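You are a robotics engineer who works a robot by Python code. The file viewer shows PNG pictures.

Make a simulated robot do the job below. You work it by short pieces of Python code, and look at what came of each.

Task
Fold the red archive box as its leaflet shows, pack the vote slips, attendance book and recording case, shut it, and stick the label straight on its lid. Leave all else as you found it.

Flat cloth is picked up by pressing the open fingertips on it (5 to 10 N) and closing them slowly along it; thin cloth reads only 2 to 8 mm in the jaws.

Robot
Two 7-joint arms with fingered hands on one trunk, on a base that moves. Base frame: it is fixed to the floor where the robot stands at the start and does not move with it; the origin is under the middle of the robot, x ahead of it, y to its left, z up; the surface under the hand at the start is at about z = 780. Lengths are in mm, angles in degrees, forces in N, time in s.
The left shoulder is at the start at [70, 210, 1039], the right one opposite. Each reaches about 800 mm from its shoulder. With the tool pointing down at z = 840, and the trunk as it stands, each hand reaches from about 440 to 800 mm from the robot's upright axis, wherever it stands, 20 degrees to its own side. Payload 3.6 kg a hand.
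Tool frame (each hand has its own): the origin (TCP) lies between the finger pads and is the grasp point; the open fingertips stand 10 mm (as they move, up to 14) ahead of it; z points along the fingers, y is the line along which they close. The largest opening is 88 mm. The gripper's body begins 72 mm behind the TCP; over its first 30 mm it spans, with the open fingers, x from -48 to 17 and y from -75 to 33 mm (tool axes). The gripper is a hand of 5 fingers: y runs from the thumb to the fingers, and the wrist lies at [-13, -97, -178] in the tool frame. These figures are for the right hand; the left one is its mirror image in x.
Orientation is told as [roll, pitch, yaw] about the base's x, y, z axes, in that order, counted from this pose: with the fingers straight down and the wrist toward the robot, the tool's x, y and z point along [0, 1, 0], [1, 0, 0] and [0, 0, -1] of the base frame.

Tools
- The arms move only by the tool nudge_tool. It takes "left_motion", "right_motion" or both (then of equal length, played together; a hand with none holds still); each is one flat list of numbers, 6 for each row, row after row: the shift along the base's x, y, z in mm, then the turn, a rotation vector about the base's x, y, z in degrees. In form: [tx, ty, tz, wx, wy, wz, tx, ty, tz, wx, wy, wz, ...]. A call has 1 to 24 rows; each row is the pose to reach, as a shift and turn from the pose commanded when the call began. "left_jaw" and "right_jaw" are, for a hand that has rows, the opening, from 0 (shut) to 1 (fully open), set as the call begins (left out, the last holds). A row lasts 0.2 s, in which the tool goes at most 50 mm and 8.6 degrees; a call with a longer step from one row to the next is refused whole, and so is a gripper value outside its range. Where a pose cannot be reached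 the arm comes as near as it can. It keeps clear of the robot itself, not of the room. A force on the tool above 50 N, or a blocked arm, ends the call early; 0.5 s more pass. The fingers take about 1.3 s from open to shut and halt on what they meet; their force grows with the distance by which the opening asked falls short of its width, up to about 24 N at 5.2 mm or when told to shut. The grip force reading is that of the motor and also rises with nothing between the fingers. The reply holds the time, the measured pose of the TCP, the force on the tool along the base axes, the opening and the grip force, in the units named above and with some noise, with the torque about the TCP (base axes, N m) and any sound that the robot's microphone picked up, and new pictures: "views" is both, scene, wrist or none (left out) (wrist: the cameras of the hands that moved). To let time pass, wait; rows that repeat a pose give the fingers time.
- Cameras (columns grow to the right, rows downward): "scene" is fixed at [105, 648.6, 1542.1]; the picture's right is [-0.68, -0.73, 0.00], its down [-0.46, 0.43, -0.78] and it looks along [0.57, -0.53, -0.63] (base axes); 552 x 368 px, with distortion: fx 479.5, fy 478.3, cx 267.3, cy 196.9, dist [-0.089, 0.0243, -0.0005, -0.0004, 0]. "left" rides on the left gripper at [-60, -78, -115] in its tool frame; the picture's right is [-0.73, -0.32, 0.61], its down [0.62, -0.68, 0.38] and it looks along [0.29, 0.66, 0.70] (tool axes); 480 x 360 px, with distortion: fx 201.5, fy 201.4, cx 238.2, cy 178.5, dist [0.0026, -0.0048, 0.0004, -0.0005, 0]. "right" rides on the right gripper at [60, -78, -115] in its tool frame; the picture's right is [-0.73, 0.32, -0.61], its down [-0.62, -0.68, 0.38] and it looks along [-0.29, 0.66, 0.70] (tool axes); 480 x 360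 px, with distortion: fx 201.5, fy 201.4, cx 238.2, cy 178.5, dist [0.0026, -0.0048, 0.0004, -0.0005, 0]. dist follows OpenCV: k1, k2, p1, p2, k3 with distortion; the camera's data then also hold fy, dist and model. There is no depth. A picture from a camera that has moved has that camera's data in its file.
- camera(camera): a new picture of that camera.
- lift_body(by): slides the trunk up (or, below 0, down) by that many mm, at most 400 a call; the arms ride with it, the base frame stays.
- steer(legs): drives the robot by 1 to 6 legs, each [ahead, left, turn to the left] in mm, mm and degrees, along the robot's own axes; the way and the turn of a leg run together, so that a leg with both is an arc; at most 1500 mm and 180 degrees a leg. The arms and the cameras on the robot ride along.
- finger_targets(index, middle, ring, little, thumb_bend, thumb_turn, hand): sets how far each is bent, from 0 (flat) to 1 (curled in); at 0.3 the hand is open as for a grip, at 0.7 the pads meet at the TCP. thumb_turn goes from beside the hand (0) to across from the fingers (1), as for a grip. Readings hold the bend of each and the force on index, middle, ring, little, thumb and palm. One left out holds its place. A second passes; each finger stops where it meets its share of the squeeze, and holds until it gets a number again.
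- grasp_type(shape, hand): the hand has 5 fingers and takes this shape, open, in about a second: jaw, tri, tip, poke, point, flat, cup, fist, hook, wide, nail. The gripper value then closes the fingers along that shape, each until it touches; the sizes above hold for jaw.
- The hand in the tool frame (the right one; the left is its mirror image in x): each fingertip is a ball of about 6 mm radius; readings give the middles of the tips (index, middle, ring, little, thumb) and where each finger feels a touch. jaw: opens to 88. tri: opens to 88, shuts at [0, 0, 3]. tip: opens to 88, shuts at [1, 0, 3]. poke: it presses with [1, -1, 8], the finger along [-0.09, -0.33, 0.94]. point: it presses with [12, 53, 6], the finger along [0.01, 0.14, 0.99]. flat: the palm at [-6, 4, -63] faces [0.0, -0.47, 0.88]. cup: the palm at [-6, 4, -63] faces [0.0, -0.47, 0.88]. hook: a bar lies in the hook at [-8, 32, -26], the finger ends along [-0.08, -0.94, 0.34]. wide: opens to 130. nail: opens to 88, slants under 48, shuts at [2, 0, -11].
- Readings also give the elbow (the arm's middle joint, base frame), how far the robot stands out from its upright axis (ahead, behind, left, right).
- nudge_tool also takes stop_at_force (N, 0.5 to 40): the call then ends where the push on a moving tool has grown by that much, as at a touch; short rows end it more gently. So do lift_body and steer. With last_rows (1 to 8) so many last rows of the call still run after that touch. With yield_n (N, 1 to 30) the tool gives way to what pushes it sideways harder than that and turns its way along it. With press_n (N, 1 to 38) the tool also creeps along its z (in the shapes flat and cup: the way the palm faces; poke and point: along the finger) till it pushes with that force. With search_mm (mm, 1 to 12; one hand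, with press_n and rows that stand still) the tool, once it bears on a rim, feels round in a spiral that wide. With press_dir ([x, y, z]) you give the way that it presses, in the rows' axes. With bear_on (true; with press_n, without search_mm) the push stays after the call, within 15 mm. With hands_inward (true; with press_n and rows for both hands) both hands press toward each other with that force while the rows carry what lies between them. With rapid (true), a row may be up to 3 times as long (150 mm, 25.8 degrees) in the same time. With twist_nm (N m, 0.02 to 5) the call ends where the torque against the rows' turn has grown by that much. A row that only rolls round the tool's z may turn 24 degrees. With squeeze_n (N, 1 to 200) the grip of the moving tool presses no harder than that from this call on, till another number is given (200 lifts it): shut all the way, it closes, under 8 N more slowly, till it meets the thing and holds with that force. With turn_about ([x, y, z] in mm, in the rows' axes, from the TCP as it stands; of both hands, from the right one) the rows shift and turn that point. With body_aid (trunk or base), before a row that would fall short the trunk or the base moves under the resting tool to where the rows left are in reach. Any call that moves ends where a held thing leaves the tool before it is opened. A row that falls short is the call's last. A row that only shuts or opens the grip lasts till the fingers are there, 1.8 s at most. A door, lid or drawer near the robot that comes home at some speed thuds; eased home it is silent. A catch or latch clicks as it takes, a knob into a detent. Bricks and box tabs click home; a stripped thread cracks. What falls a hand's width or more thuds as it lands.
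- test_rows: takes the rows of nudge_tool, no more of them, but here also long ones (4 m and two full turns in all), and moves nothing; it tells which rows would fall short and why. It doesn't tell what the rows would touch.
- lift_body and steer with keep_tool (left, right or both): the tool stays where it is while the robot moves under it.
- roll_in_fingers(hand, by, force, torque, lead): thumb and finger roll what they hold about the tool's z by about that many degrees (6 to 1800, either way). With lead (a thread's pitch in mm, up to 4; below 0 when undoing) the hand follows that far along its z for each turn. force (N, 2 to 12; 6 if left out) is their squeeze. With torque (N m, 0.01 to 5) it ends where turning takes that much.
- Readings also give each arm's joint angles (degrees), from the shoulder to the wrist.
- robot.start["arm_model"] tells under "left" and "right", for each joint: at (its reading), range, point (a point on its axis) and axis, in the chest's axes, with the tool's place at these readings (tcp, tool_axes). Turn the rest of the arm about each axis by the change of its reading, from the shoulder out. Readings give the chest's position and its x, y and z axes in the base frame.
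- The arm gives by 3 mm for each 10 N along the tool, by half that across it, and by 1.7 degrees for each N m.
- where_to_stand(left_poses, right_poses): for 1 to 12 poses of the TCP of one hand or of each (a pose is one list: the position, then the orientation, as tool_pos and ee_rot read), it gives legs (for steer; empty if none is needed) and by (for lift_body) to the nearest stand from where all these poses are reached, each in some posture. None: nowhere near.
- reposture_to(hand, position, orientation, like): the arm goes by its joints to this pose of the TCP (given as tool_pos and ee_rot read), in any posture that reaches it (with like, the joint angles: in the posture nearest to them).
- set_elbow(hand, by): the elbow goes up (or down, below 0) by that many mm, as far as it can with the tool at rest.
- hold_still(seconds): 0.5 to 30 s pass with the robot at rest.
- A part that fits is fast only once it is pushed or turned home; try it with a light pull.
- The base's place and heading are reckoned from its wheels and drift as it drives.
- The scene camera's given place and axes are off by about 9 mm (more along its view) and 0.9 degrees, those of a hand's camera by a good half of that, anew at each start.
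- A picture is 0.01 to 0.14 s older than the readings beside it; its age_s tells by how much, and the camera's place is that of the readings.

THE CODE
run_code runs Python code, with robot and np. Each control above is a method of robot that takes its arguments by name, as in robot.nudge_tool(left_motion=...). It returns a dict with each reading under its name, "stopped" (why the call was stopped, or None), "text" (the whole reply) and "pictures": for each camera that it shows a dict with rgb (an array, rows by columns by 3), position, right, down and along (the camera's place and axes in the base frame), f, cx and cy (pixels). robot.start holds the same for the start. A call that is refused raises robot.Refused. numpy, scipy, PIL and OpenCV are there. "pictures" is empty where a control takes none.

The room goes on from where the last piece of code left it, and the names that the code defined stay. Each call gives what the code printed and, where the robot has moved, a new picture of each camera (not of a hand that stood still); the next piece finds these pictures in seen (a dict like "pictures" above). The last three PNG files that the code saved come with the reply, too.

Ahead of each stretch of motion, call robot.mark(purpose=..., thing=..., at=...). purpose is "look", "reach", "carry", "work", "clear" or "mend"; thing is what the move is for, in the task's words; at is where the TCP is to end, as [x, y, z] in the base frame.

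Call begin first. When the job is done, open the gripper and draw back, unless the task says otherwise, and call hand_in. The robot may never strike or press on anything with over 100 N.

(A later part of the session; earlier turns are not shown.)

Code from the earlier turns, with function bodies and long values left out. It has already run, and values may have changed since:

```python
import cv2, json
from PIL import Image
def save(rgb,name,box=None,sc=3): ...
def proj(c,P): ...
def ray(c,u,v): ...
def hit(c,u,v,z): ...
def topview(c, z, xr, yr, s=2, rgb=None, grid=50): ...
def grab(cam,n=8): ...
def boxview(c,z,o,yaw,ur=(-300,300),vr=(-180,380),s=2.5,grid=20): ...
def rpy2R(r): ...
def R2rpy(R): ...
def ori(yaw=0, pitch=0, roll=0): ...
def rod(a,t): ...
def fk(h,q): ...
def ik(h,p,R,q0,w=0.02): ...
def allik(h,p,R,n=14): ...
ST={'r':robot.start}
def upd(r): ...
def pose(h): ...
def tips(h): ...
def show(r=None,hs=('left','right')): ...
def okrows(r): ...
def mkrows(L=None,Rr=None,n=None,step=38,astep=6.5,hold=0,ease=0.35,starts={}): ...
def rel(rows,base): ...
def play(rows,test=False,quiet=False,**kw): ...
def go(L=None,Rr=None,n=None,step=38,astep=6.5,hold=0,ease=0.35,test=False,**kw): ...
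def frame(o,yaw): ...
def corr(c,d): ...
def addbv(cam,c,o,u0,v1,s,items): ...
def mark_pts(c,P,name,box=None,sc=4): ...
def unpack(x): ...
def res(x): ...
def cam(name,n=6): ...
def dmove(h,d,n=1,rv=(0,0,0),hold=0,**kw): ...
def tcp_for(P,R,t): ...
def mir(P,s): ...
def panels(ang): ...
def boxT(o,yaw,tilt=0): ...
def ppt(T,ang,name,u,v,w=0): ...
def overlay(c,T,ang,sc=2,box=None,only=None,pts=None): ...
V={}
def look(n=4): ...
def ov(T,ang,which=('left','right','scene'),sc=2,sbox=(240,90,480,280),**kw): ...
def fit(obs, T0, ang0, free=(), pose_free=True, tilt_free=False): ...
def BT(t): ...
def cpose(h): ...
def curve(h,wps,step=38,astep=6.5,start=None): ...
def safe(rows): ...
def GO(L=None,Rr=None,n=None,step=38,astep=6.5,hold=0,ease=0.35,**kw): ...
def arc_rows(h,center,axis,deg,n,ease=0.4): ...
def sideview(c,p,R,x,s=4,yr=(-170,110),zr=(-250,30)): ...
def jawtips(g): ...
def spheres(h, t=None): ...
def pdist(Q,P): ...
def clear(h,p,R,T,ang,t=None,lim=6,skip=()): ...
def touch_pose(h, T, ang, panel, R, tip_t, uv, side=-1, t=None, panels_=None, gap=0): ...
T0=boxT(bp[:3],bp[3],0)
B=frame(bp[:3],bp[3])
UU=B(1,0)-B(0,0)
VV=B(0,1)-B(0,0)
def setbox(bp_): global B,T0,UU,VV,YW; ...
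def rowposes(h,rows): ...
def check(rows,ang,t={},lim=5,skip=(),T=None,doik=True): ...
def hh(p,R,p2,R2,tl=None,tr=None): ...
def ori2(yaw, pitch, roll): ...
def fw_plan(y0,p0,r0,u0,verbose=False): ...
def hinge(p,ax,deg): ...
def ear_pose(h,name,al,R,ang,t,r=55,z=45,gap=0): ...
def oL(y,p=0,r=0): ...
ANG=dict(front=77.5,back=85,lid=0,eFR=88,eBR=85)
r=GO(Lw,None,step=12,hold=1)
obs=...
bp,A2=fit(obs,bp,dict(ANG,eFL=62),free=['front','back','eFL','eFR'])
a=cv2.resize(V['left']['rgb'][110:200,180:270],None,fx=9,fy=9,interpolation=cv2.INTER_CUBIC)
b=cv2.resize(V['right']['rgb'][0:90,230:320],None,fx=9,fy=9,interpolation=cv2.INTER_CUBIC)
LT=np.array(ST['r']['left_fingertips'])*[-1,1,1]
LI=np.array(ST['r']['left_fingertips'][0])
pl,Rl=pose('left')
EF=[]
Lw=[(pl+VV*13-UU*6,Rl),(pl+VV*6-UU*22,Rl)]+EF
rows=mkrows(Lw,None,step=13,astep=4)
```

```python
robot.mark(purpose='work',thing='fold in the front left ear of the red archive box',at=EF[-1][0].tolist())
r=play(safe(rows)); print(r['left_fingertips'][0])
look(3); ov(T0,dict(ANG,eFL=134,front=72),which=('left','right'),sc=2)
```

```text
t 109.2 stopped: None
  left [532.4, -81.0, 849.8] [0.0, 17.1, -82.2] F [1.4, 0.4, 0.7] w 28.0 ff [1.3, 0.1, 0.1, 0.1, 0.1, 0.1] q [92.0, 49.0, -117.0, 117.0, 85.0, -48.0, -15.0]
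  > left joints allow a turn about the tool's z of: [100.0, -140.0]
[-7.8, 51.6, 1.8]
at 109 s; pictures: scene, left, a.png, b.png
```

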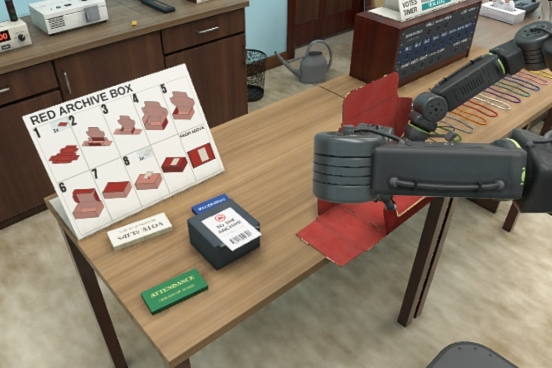

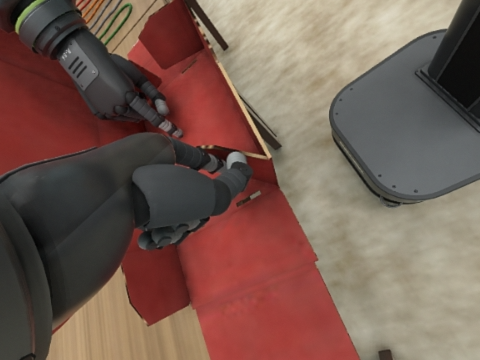

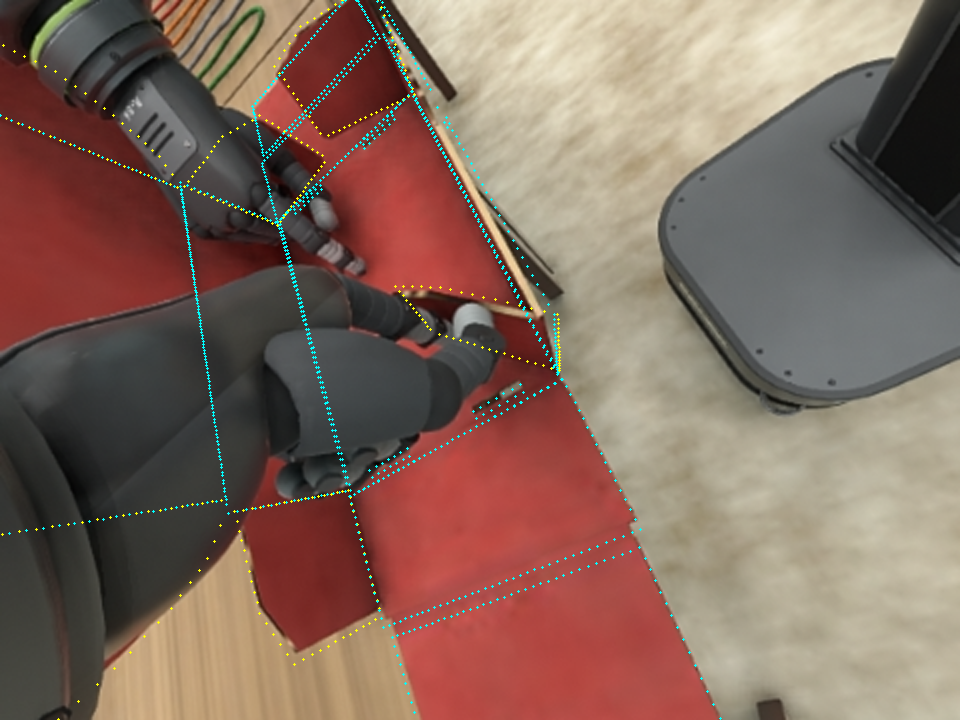

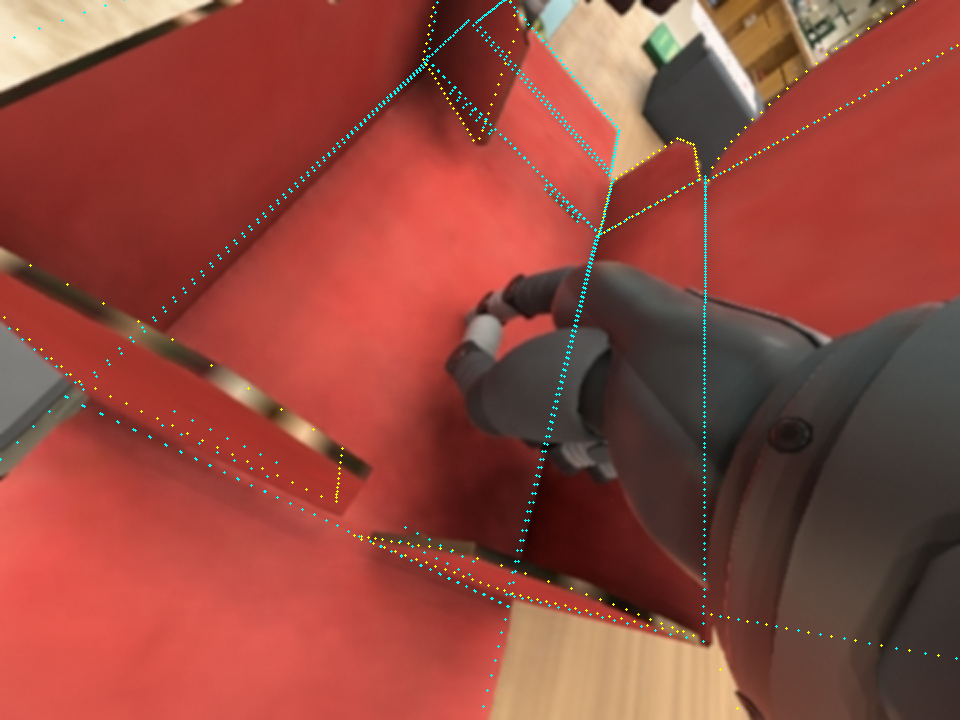

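```python
ANG.update(eFL=87,front=76)
EB=[]
for al,o,bk in [(-12,(84,-4,8),85),(20,(74,-6,4),87),(50,(66,-12,0),88),(80,(60,-20,6),87),(110,(54,-22,8),85),(136,(44,-18,4),83)]:
    R=oL(*o); p=ear_pose('left','eBL',al,R,dict(ANG,back=bk),LT,z=43,r=51); EB.append((p,R)); print(al,p.round(),clear('left',p,R,T0,dict(ANG,eBL=al,back=bk),t=LT,lim=8))
Rm=oL(82,-10)
Lw=[EF[2],(EF[1][0]-UU*5,EF[1][1]),(tcp_for(B(-190,20,48),Rm,LI),Rm),(tcp_for(B(-208,80,45),EB[0][1],LI),EB[0][1]),EB[0]]
rows=mkrows(Lw,None,step=22); check(rows,ANG,lim=5)
```

```text
-12 [683.  -2. 826.] ['eBL:iT+0@(-166,119,-8)']
20 [644.  -0. 831.] ['eBL:i-0@(-165,138,-9)']
50 [614. -12. 838.] ['eBL:i+0@(-164,138,-9)']
80 [595. -36. 845.] ['eBL:i-0@(-162,137,-9)', 'dL:palm+3@(-169,196,15)']
110 [588. -64. 849.] ['eBL:i+0@(-163,137,-9)']
136 [589. -90. 846.] ['eBL:i-0@(-166,138,-9)']
left 0 ['eFL:tT+2@(-144,-153,-2)']
left 1 ['eFL:iT-6@(-163,-117,0)']
12 rows; every row is in reach
left fingertips at the last pose, as now bent (base frame): [[677.0, -53.0, 822.0], [695.0, 5.0, 869.0], [707.0, 9.0, 870.0], [717.0, 9.0, 873.0], [657.0, -27.0, 849.0]]
at 109 s; pictures: scene
```

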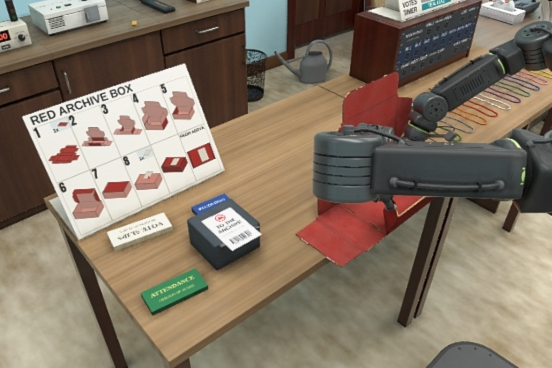

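```python
EB=[]
for al,o,bk in [(-12,(84,-4,8),85),(20,(74,-6,4),87),(50,(64,-11,0),88),(80,(54,-17,2),87),(110,(48,-21,6),85),(136,(44,-18,4),83)]:
    R=oL(*o); p=ear_pose('left','eBL',al,R,dict(ANG,back=bk),LT,z=44,r=51); EB.append((p,R)); print(al,clear('left',p,R,T0,dict(ANG,eBL=al,back=bk),t=LT,lim=10))
Lw[-1]=EB[0]
robot.mark(purpose='reach',thing='back left ear of the red archive box',at=EB[0][0].tolist())
r=GO(Lw,None,step=22)
robot.mark(purpose='work',thing='fold in the back left ear of the red archive box',at=EB[-1][0].tolist())
r=GO(EB[1:],None,step=16,astep=4); print(r['left_fingertips'][0])
look(3); ov(T0,dict(ANG,eBL=134,back=83),which=('left','right'),sc=2)
```

```text
-12 ['eBL:iT+0@(-166,120,-8)']
20 ['eBL:i+0@(-165,139,-9)']
50 ['eBL:i-0@(-164,139,-9)']
80 ['eBL:i+0@(-163,139,-9)']
110 ['eBL:i-0@(-163,138,-9)']
136 ['eBL:i+0@(-166,139,-9)']
t 112.2 stopped: None
  left [683.0, -0.9, 827.5] [-7.9, 3.9, -86.1] F [0.3, -0.6, -1.5] w 28.1 ff [0.0, 0.0, 0.0, 0.0, 0.1, 0.0] q [78.0, 39.0, -102.0, 60.0, 128.0, -64.0, -77.0]
  > left joints allow a turn about the tool's z of: [20.0, -40.0]
t 115.6 stopped: None
  left [589.3, -92.3, 847.2] [-4.0, 18.1, -45.9] F [-1.0, 0.3, -0.1] w 27.7 ff [1.0, 0.1, 0.0, 0.1, 0.0, 0.0] q [98.0, 41.0, -123.0, 108.0, 82.0, -43.0, 24.0]
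  > left joints allow a turn about the tool's z of: [80.0, -120.0]
[-8.6, 52.1, 0.8]
at 116 s; pictures: scene, left, a.png, b.png
```

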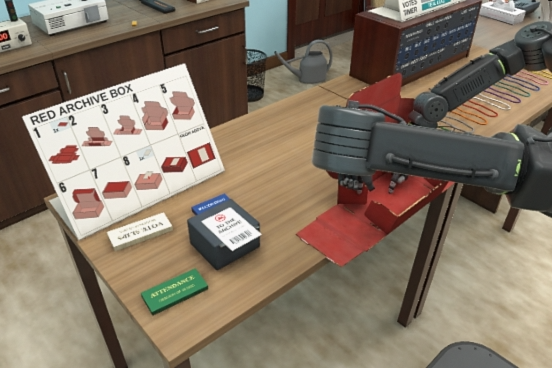

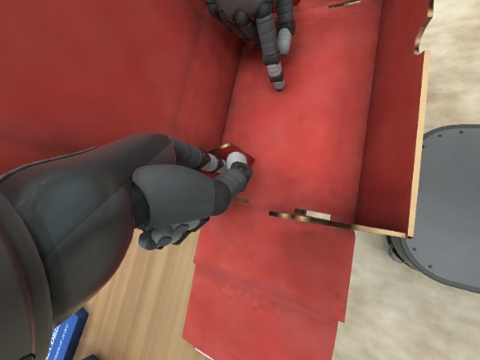

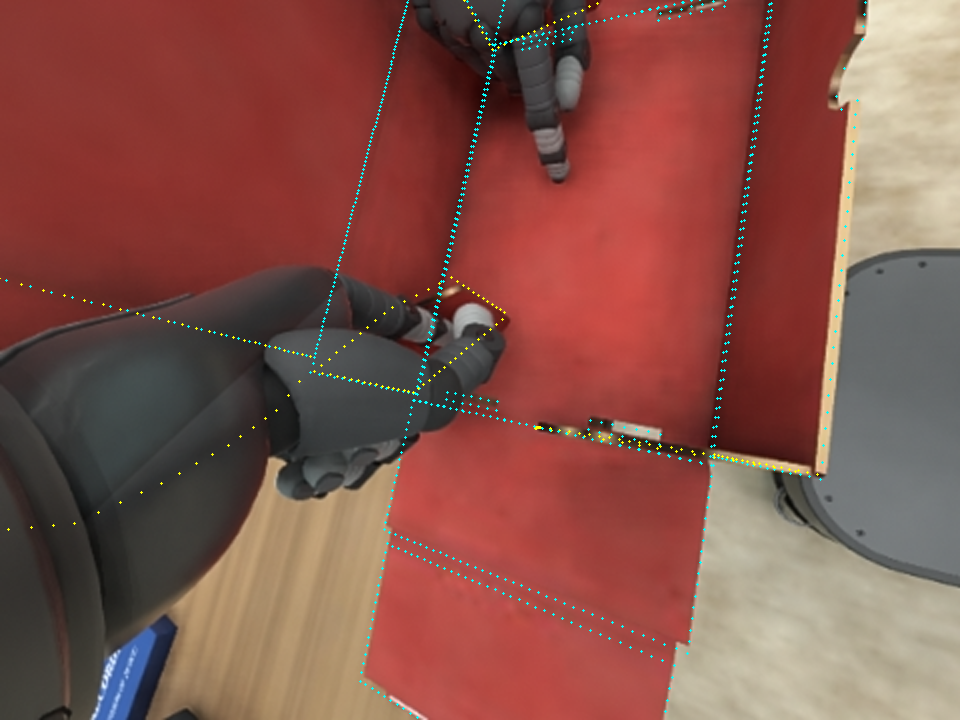

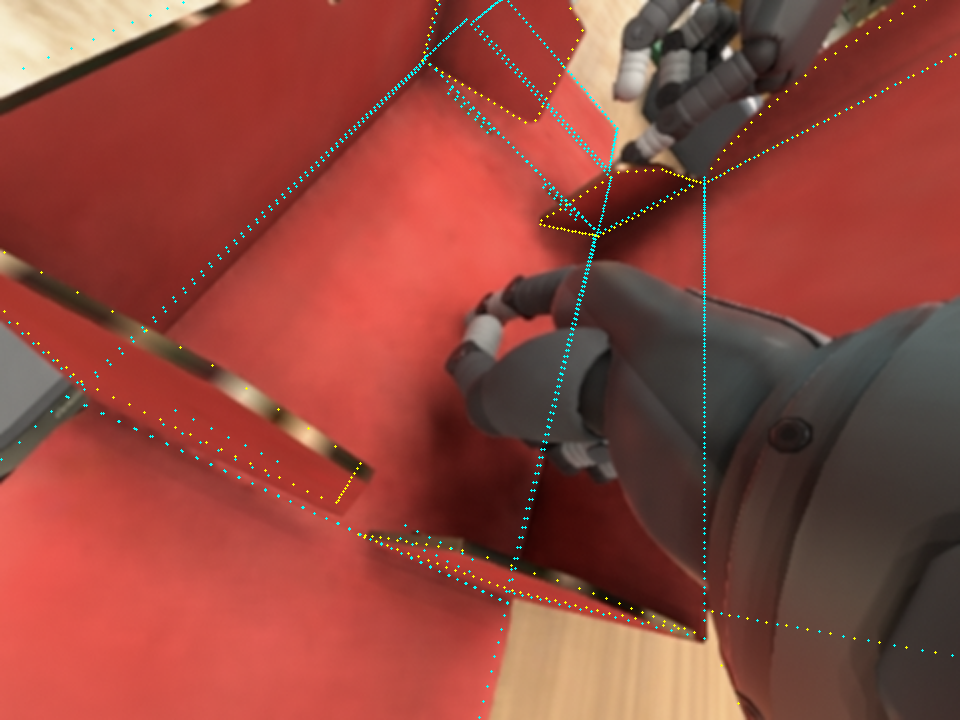

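```python
ANG.update(eBL=87,back=84)
LT=np.array(ST['r']['left_fingertips'])*[-1,1,1]; LI=np.array(ST['r']['left_fingertips'][0])
Rp=oL(58,-12,-6)
pp=touch_pose('left',T0,dict(ANG,front=93),'front',Rp,LI,(-98,-128),t=LT); print(clear('left',pp,Rp,T0,dict(ANG,front=93),lim=8))
Lw=[EB[4],(EB[3][0]-UU*12,EB[3][1]),(tcp_for(B(-160,-30,55),oL(62,-14),LI),oL(62,-14)),(tcp_for(B(-140,-104,56),Rp,LI),Rp),(pp-VV*24,Rp),(pp,Rp)]
rows=mkrows(Lw,None,step=20,hold=1); rows['left']=np.vstack([np.r_[(UU+VV)*1.6,0,0,0],rows['left']]); check(rows,ANG,lim=5)
```

```text
['front:i+0@(-95,-138,-8)']
left 0 ['eBL:m+5@(-161,153,6)']
left 2 ['eBL:iT-1@(-169,120,5)']
left 3 ['eBL:i+1@(-165,137,-10)']
left 11 ['front:i+3@(-117,-154,-10)', 'eFL:i+5@(-104,-146,-5)']
left 12 ['front:i+3@(-96,-152,-11)']
left 13 ['front:i-3@(-94,-150,-5)']
left 14 ['front:iT+1@(-98,-128,7)']
left 15 ['front:iT+1@(-98,-128,7)']
16 rows; every row is in reach
left fingertips at the last pose, as now bent (base frame): [[499.0, -116.0, 834.0], [484.0, -67.0, 891.0], [493.0, -59.0, 895.0], [501.0, -57.0, 900.0], [466.0, -106.0, 858.0]]
at 116 s; pictures: scene
```

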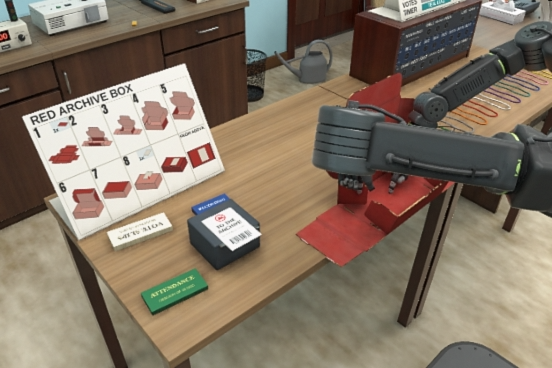

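```python
Lw[3]=(tcp_for(B(-146,-108,56),Rp,LI),Rp); Lw[4]=(pp-VV*30-UU*6,Rp)
rows=mkrows(Lw,None,step=20,hold=1); rows['left']=np.vstack([np.r_[(UU+VV)*1.6,0,0,0],rows['left']])
robot.mark(purpose='work',thing='push the front wall of the red archive box upright',at=pp.tolist())
r=play(safe(rows)); print(r['left_fingertips'][0])
look(3); ov(T0,dict(ANG,front=91),which=('left','right'),sc=2)
```

```text
t 119.6 stopped: None
  left [480.0, -67.4, 845.5] [6.0, 12.0, -60.3] F [-1.2, 0.9, 0.5] w 27.4 ff [1.1, 0.0, 0.0, 0.2, 0.0, 0.1] q [89.0, 59.0, -120.0, 136.0, 49.0, -49.0, 28.0]
  > left joints allow a turn about the tool's z of: [210.0, -40.0]
[-8.4, 52.4, 1.4]
at 120 s; pictures: scene, left, a.png, b.png
```

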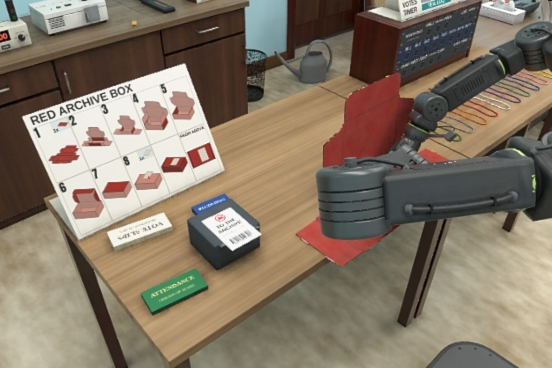

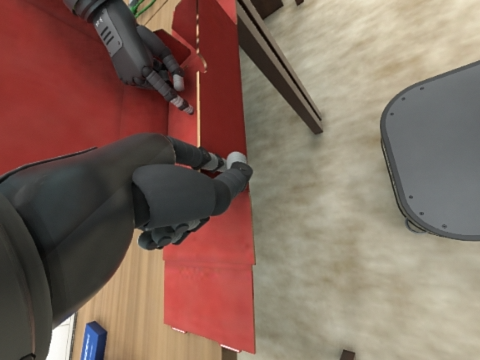

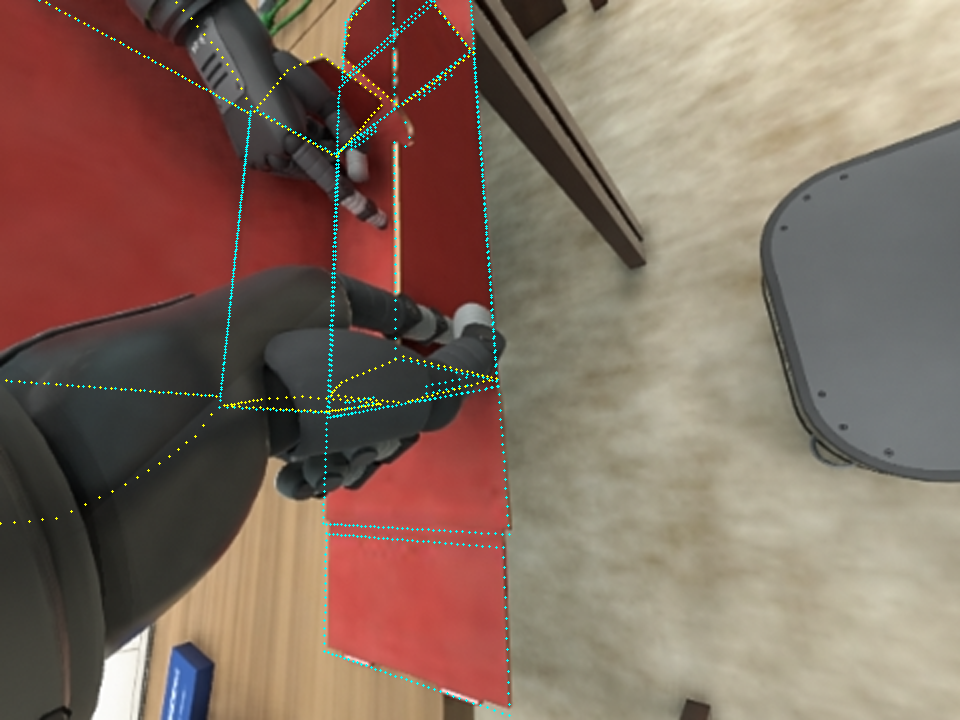

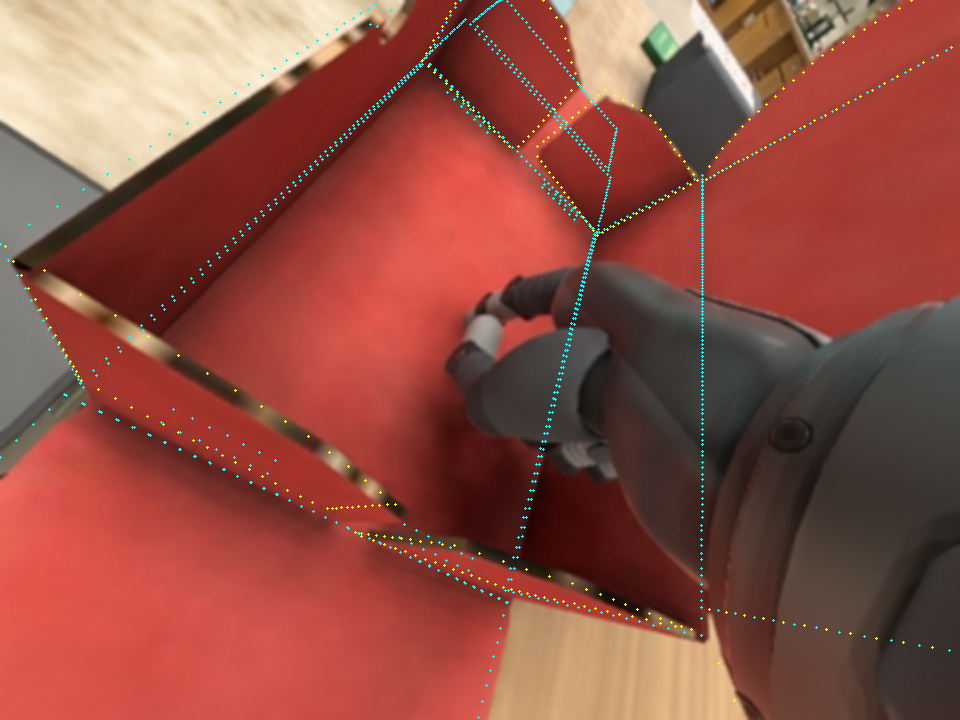

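```python
Rq=oL(52,16,8)
pq=tcp_for(B(-252,-118,5),Rq,[8,62,-2])
pl,Rl=pose('left')
rows=mkrows([(pl-VV*14-UU*12,Rl),(B(-235,-135,45),oL(55,2,0)),(pq,Rq)],None,step=30); check(rows,dict(ANG,front=89),lim=4)
robot.mark(purpose='reach',thing='left side wall of the red archive box',at=pq.tolist())
r=play(safe(rows))
r=upd(robot.finger_targets(hand='left',index=0.17,middle=0.18,ring=0.18,little=0.18,thumb_bend=0.66,thumb_turn=0.97)); print(r['left_fingertips'],r['left_bend'])
look(3); ov(T0,dict(ANG,front=89),which=('left','right'),sc=2)
```

```text
7 rows; left hand would fall short: row 7 (row 7: joint 3, 5 at its end (1 is at the shoulder); short by 10.0 mm and 2.0 degrees; another posture of the arm reaches the last pose; with body_aid the robot looks for a place from which the rows are in reach)
left fingertips at the last pose, as now bent (base frame): [[447.0, 33.0, 785.0], [424.0, 103.0, 807.0], [432.0, 113.0, 808.0], [440.0, 119.0, 811.0], [411.0, 51.0, 799.0]]
Traceback (most recent call last):
  File "code71", line 7, in <module>
    r=play(safe(rows))
           ~~~~^^^^^^
  File "code25", line 5, in safe
    if 'every row is in reach' not in r['text']: raise RuntimeError(r['text'])
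                                                 ^^^^^^^^^^^^^^^^^^^^^^^^^^^^^
RuntimeError: left hand would fall short: row 7 (row 7: joint 3, 5 at its end (1 is at the shoulder); short by 10.0 mm and 2.0 degrees; another posture of the arm reaches the last pose; with body_aid the robot looks for a place from which the rows are in reach)
left fingertips at the last pose, as now bent (base frame): [[447.0, 33.0, 785.0], [424.0, 103.0, 807.0], [432.0, 113.0, 808.0], [440.0, 119.0, 811.0], [411.0, 51.0, 799.0]]
at 120 s; pictures: scene
```

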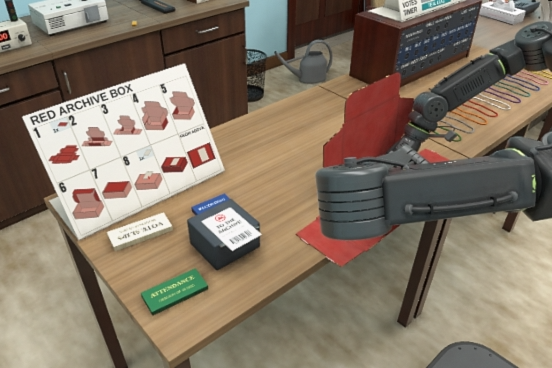

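```python
HT=np.array([[5,63,-3],[-9,65,-2],[-23,62,-5],[-38,54,-20],[0,-11,4.]])
def side_plan(h,y0,p0,r0,t,u0=236,verbose=False):
    s=1 if h=='right' else -1; k='R' if s>0 else 'L'; O=(lambda y,p=0,r=0: ori(y,p,r)) if s>0 else oL
    tm=np.array(t[1])*[s,1,1]; W=[]
    y1=lambda f:y0+(86-y0)*f
    for th,be,o,uv in [(0,0,(y0,p0,r0),(u0,-56)),(20,0,(y1(.15),p0,r0),(u0+2,-50)),(42,0,(y1(.4),p0+2,r0*.6),(u0+6,-38)),(66,4,(y1(.75),22,0),(u0+10,-18)),(88,12,(86,20,0),(250,0)),(90,50,(86,20,0),(254,2))]:
        R=O(*o); a=dict(ANG,front=89); a['o'+k]=th; a['i'+k]=be
        p=touch_pose(h,T0,a,'i'+k,R,tm,(s*uv[0],uv[1]),t=t,panels_=['i'+k,'o'+k]); W.append((p,R))
        if verbose: print(th,be,p.round(),clear(h,p,R,T0,a,t=t,lim=10))
    return W
def reach_txt(rows):
    N=len(next(iter(rows.values()))); idx=np.unique(np.linspace(0,N-1,min(N,24)).round().astype(int))
    return robot.test_rows(**{h+'_motion':v[idx].round(2).ravel().tolist() for h,v in rows.items()})['text'].split('\n')[0]
for y0,p0,r0 in [(35,16,0),(25,16,0),(45,10,0),(35,22,0),(20,22,0),(60,8,0),(35,16,-15),(45,16,-15),(70,16,0)]:
    W=side_plan('left',y0,p0,r0,HT)
    Lw=[(pl-VV*14-UU*12,Rl),(B(-225,-140,45),oL((58+y0)/2,0,0)),(W[0][0]-VV*48+[0,0,12],W[0][1]),(W[0][0]-VV*30+[0,0,-6],W[0][1])]+W
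    print((y0,p0,r0),reach_txt(mkrows(Lw,None,step=40))[:150],clear('left',*W[0],T0,ANG,t=HT,lim=8))
```

```text
(35, 16, 0) every row is in reach ['iL:m+0@(-251,-76,-7)']
(25, 16, 0) every row is in reach ['iL:m+0@(-247,-79,-5)']
(45, 10, 0) every row is in reach ['iL:r+0@(-272,-70,-10)']
(35, 22, 0) left hand would fall short: row 12, 13, 14, 15, 16, 17, 18, 19, 20 (row 12: joint 3, 7 at its end (1 is at the shoulder); short by 34.0 mm and 7.0 deg ['iL:m+0@(-248,-73,-9)']
(20, 22, 0) left hand would fall short: row 15, 16, 17, 18, 19, 20, 21, 22, 23, 24 (row 15: joint 7 at its end (1 is at the shoulder); short by 20.0 mm and 6.0 de ['iL:m+0@(-244,-76,-8)']
(60, 8, 0) every row is in reach ['iL:m+0@(-269,-74,-9)', 'table:l+8']
(35, 16, -15) left hand would fall short: row 14, 17, 18, 19, 20, 21, 22, 23 (row 14: the arm can't take that pose from this posture; short by 9.0 mm and 2.0 degree ['iL:l+0@(-270,-72,-9)']
(45, 16, -15) left hand would fall short: row 12, 13, 14, 15, 16, 17, 18, 19, 20 (row 12: joint 3, 7 at its end (1 is at the shoulder); short by 12.0 mm and 3.0 deg ['iL:l+0@(-276,-71,-6)']
(70, 16, 0) every row is in reach ['iL:m+0@(-268,-67,-10)', 'table:l+3']
at 120 s; pictures: scene
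```

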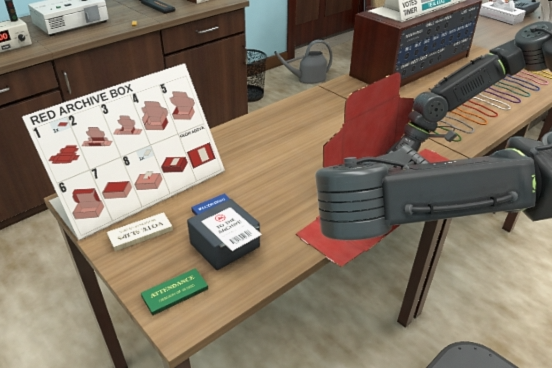

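```python
W=side_plan('left',40,13,0,HT,verbose=True)
Lw=[(pl-VV*14-UU*12,Rl),(B(-225,-140,45),oL(49,0,0)),(W[0][0]-VV*48+[0,0,12],W[0][1])]
print(reach_txt(mkrows(Lw+[(W[0][0]-VV*30+[0,0,-6],W[0][1])]+W,None,step=40)))
rows=mkrows(Lw,None,step=32); check(rows,dict(ANG,front=89),lim=4)
robot.mark(purpose='reach',thing='left side wall of the red archive box',at=W[0][0].tolist())
r=play(safe(rows))
r=upd(robot.finger_targets(hand='left',index=0.17,middle=0.18,ring=0.18,little=0.18,thumb_bend=0.66,thumb_turn=0.97)); print(r['left_fingertips'],r['left_bend'])
look(3); ov(T0,dict(ANG,front=89),which=('left','right'),sc=2)
```

```text
0 0 [474.  55. 714.] ['iL:r+0@(-272,-75,-8)']
20 0 [485.  70. 766.] ['iL:m+0@(-268,-65,-10)', 'table:rT+10']
42 0 [506.  59. 828.] ['iL:m+0@(-268,-43,-9)']
66 4 [541.  14. 870.] ['iL:iT-0@(-246,-32,-8)']
88 12 [570. -38. 889.] ['iL:mT+0@(-250,-0,-8)']
90 50 [571. -79. 878.] ['iL:mT+0@(-254,2,-8)']
every row is in reach
8 rows; every row is in reach
left fingertips at the last pose, as now bent (base frame): [[459.0, 14.0, 737.0], [419.0, 73.0, 766.0], [424.0, 85.0, 768.0], [430.0, 91.0, 772.0], [420.0, 21.0, 751.0]]
t 122.2 stopped: None
  left [427.1, 55.5, 727.4] [-0.3, -13.1, -41.8] F [0.5, -0.3, 0.8] w 28.1 ff [0.0, 0.1, 0.0, 0.0, 0.0, 0.0] q [57.0, 84.0, -123.0, 118.0, -82.0, -18.0, 135.0]
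  > left joints allow a turn about the tool's z of: [0.0, -80.0]
[[-6.7, 62.3, -3.6], [7.5, 14.4, -9.5], [22.1, 10.6, -11.9], [35.1, 7.2, -22.0], [-4.8, -9.0, 0.7]] [0.19, 0.71, 0.72, 0.74, 0.39, 1.0]
at 124 s; pictures: scene, right, left, a.png, b.png
```

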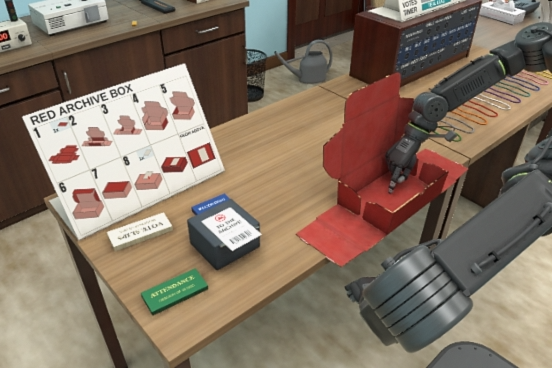

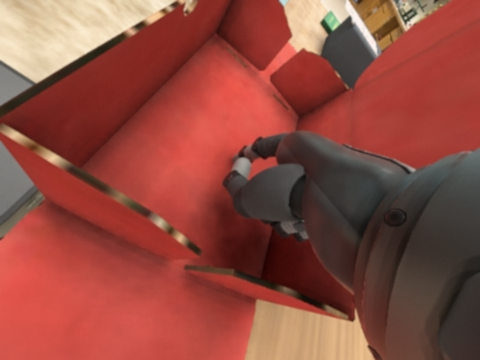

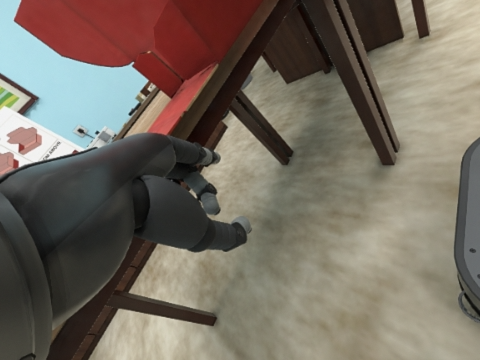

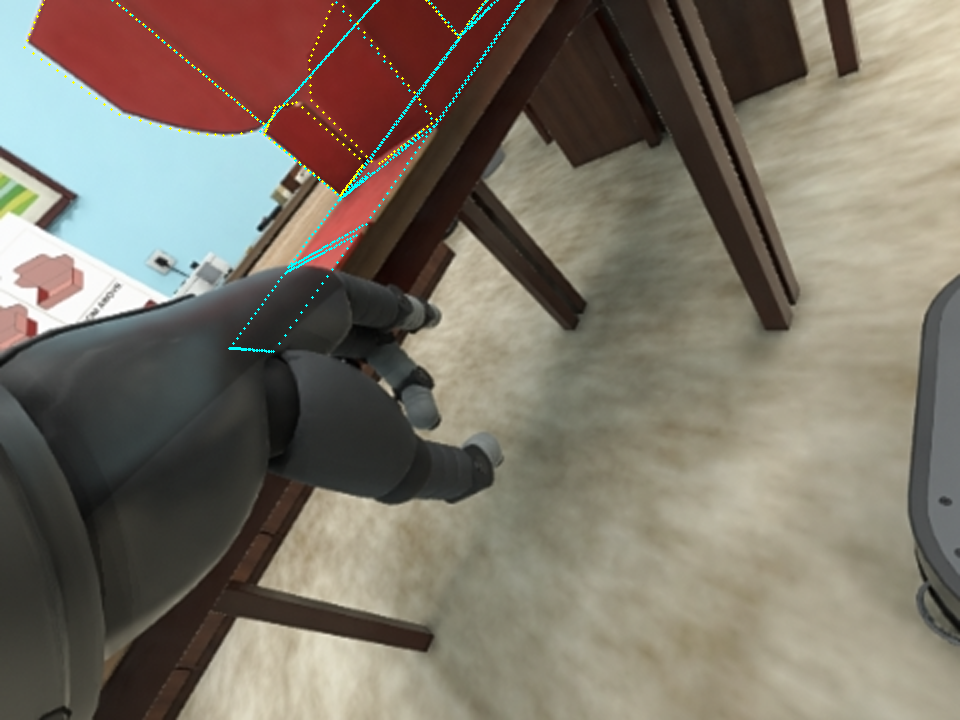

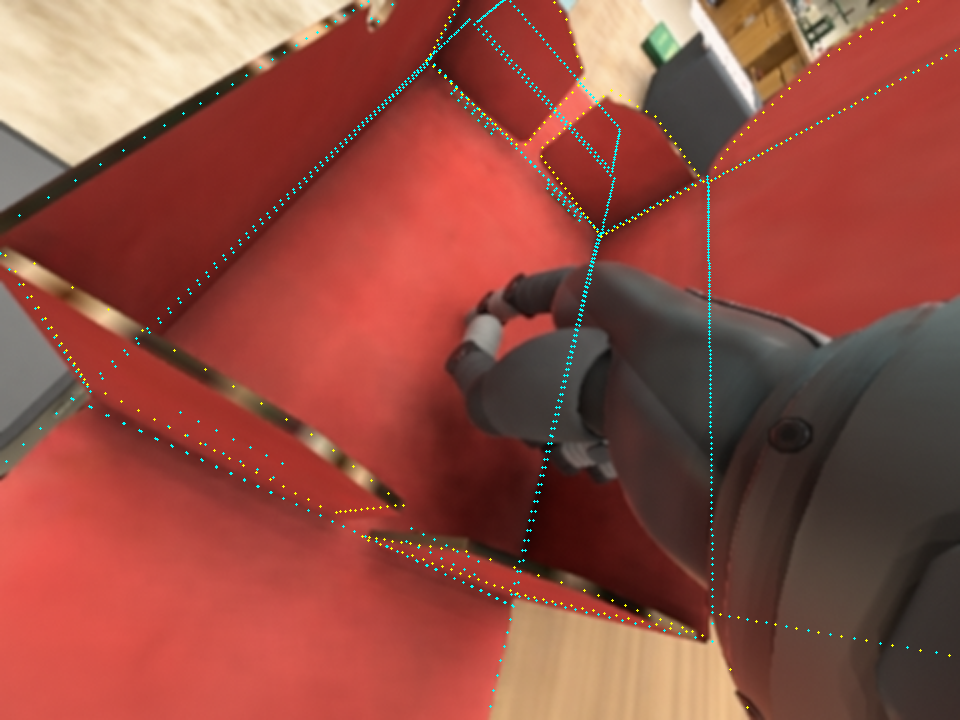

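```python
ANG.update(front=88)
r=upd(robot.hold_still(seconds=1.0)); print(r['left_fingertips'],r['left_bend'],r['left_finger forces'])
```

```text
[[-6.7, 62.3, -3.6], [9.0, 48.9, -1.2], [23.4, 43.9, -3.9], [35.2, 32.3, -16.4], [-3.0, -12.9, 3.5]] [0.18, 0.32, 0.37, 0.5, 0.67, 0.99] [0.0, 0.0, 0.0, 0.0, 0.0, 0.1]
at 125 s; pictures: scene, left
```

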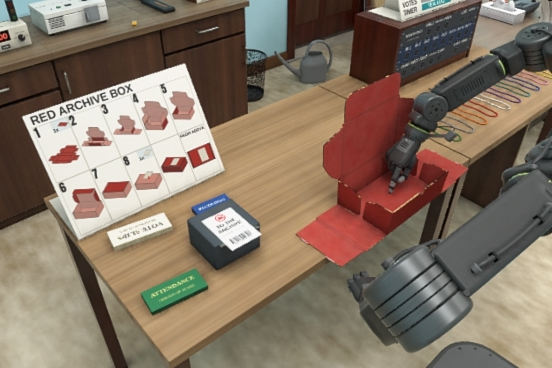

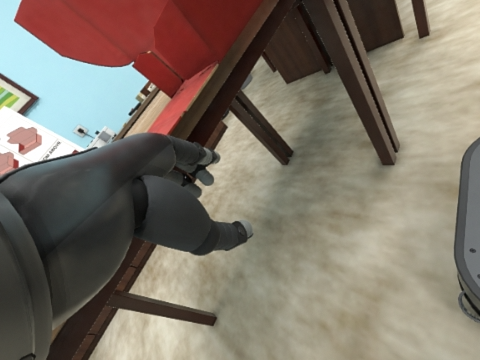

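```python
r=GO([(W[0][0]-VV*30+[0,0,-4],W[0][1]),(W[0][0]+[0,0,-7],W[0][1])],None,n=6); print(r['left_fingertips'],r['left_bend'])
HT=np.array(r['left_fingertips'])*[-1,1,1]
W=side_plan('left',40,13,0,HT,verbose=True)
look(3); ov(T0,ANG,which=('scene',),sbox=(260,100,480,330),pts=tips('left'))
```

```text
t 126.4 stopped: None
  left [473.9, 53.5, 704.1] [-0.2, -13.1, -41.8] F [0.5, -1.3, -1.3] w 60.5 ff [0.0, 0.0, 0.1, 0.0, 0.0, 0.1] q [57.0, 76.0, -120.0, 109.0, -84.0, -16.0, 143.0]
  > left joints allow a turn about the tool's z of: [0.0, -90.0]
[[-6.8, 63.3, -4.2], [9.6, 67.9, -1.0], [25.8, 63.7, -5.4], [39.8, 54.1, -20.0], [-3.0, -12.9, 3.5]] [0.18, 0.18, 0.18, 0.22, 0.67, 0.98]
0 0 [471.  57. 717.] ['iL:r+0@(-269,-71,-9)']
20 0 [482.  71. 769.] ['iL:m+0@(-270,-68,-10)']
42 0 [504.  60. 830.] ['iL:m+0@(-269,-45,-9)']
66 4 [540.  15. 870.] ['iL:mT+0@(-246,-18,-8)']
88 12 [569. -35. 889.] ['iL:mT+0@(-250,-0,-8)']
90 50 [570. -76. 878.] ['iL:mT+0@(-254,2,-8)']
at 126 s; pictures: scene, right, left, a.png
```

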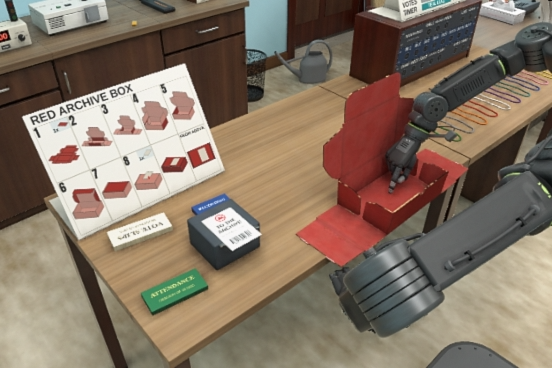

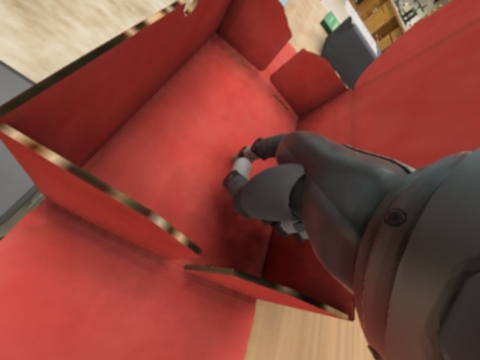

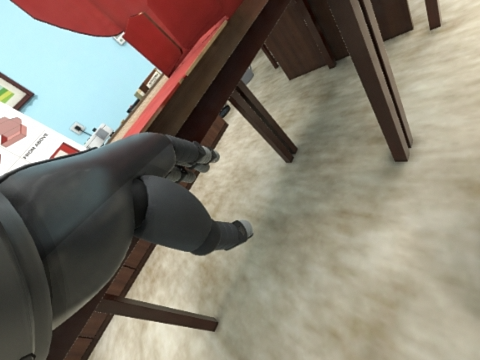

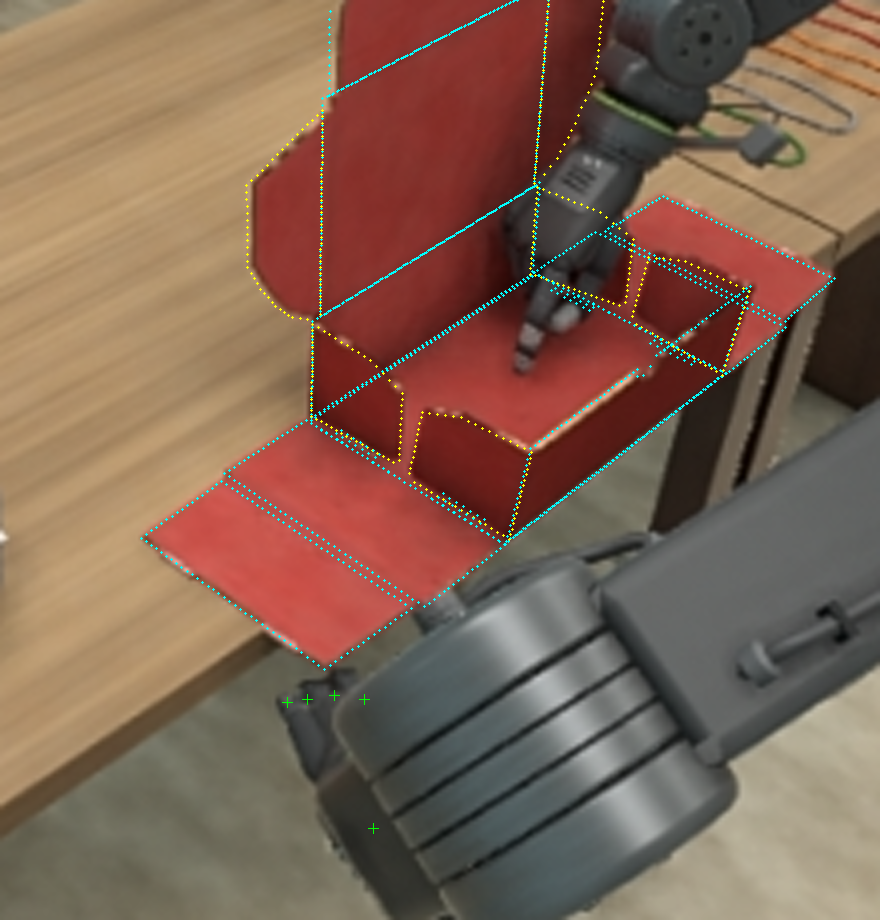

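```python
robot.mark(purpose='work',thing='fold up the left side wall of the red archive box',at=W[4][0].tolist())
r=GO(W[:5],None,step=18,astep=4.5); print(r['left_fingertips']); show(hs=('right',))
look(3); ov(T0,dict(ANG,oL=80,iL=25),sbox=(260,100,480,330))
```

```text
t 131.7 stopped: None
  left [568.7, -36.7, 889.1] [0.2, -19.7, -88.2] F [0.3, 0.5, 0.6] w 60.8 ff [0.0, 0.7, 0.1, 0.1, 0.0, 0.0] q [32.0, 59.0, -40.0, 102.0, -65.0, 64.0, 111.0]
  > left joints allow a turn about the tool's z of: [300.0, -40.0]
[[-6.9, 64.4, -4.3], [9.4, 69.9, -2.0], [25.8, 63.7, -5.4], [40.7, 55.5, -21.8], [-5.0, -10.8, 2.5]]
t 131.7 stopped: None
  right [597.6, -294.2, 794.3] [-0.1, 5.9, 83.7] F [-1.2, 1.5, 18.6] w 80.7 ff [19.5, 0.0, 0.0, 0.0, 0.1, 0.1] q [84.0, 34.0, -116.0, 95.0, 101.0, -33.0, -34.0]
  > left joints allow a turn about the tool's z of: [300.0, -40.0]
at 132 s; pictures: scene, right, left, a.png, b.png, c.png
```

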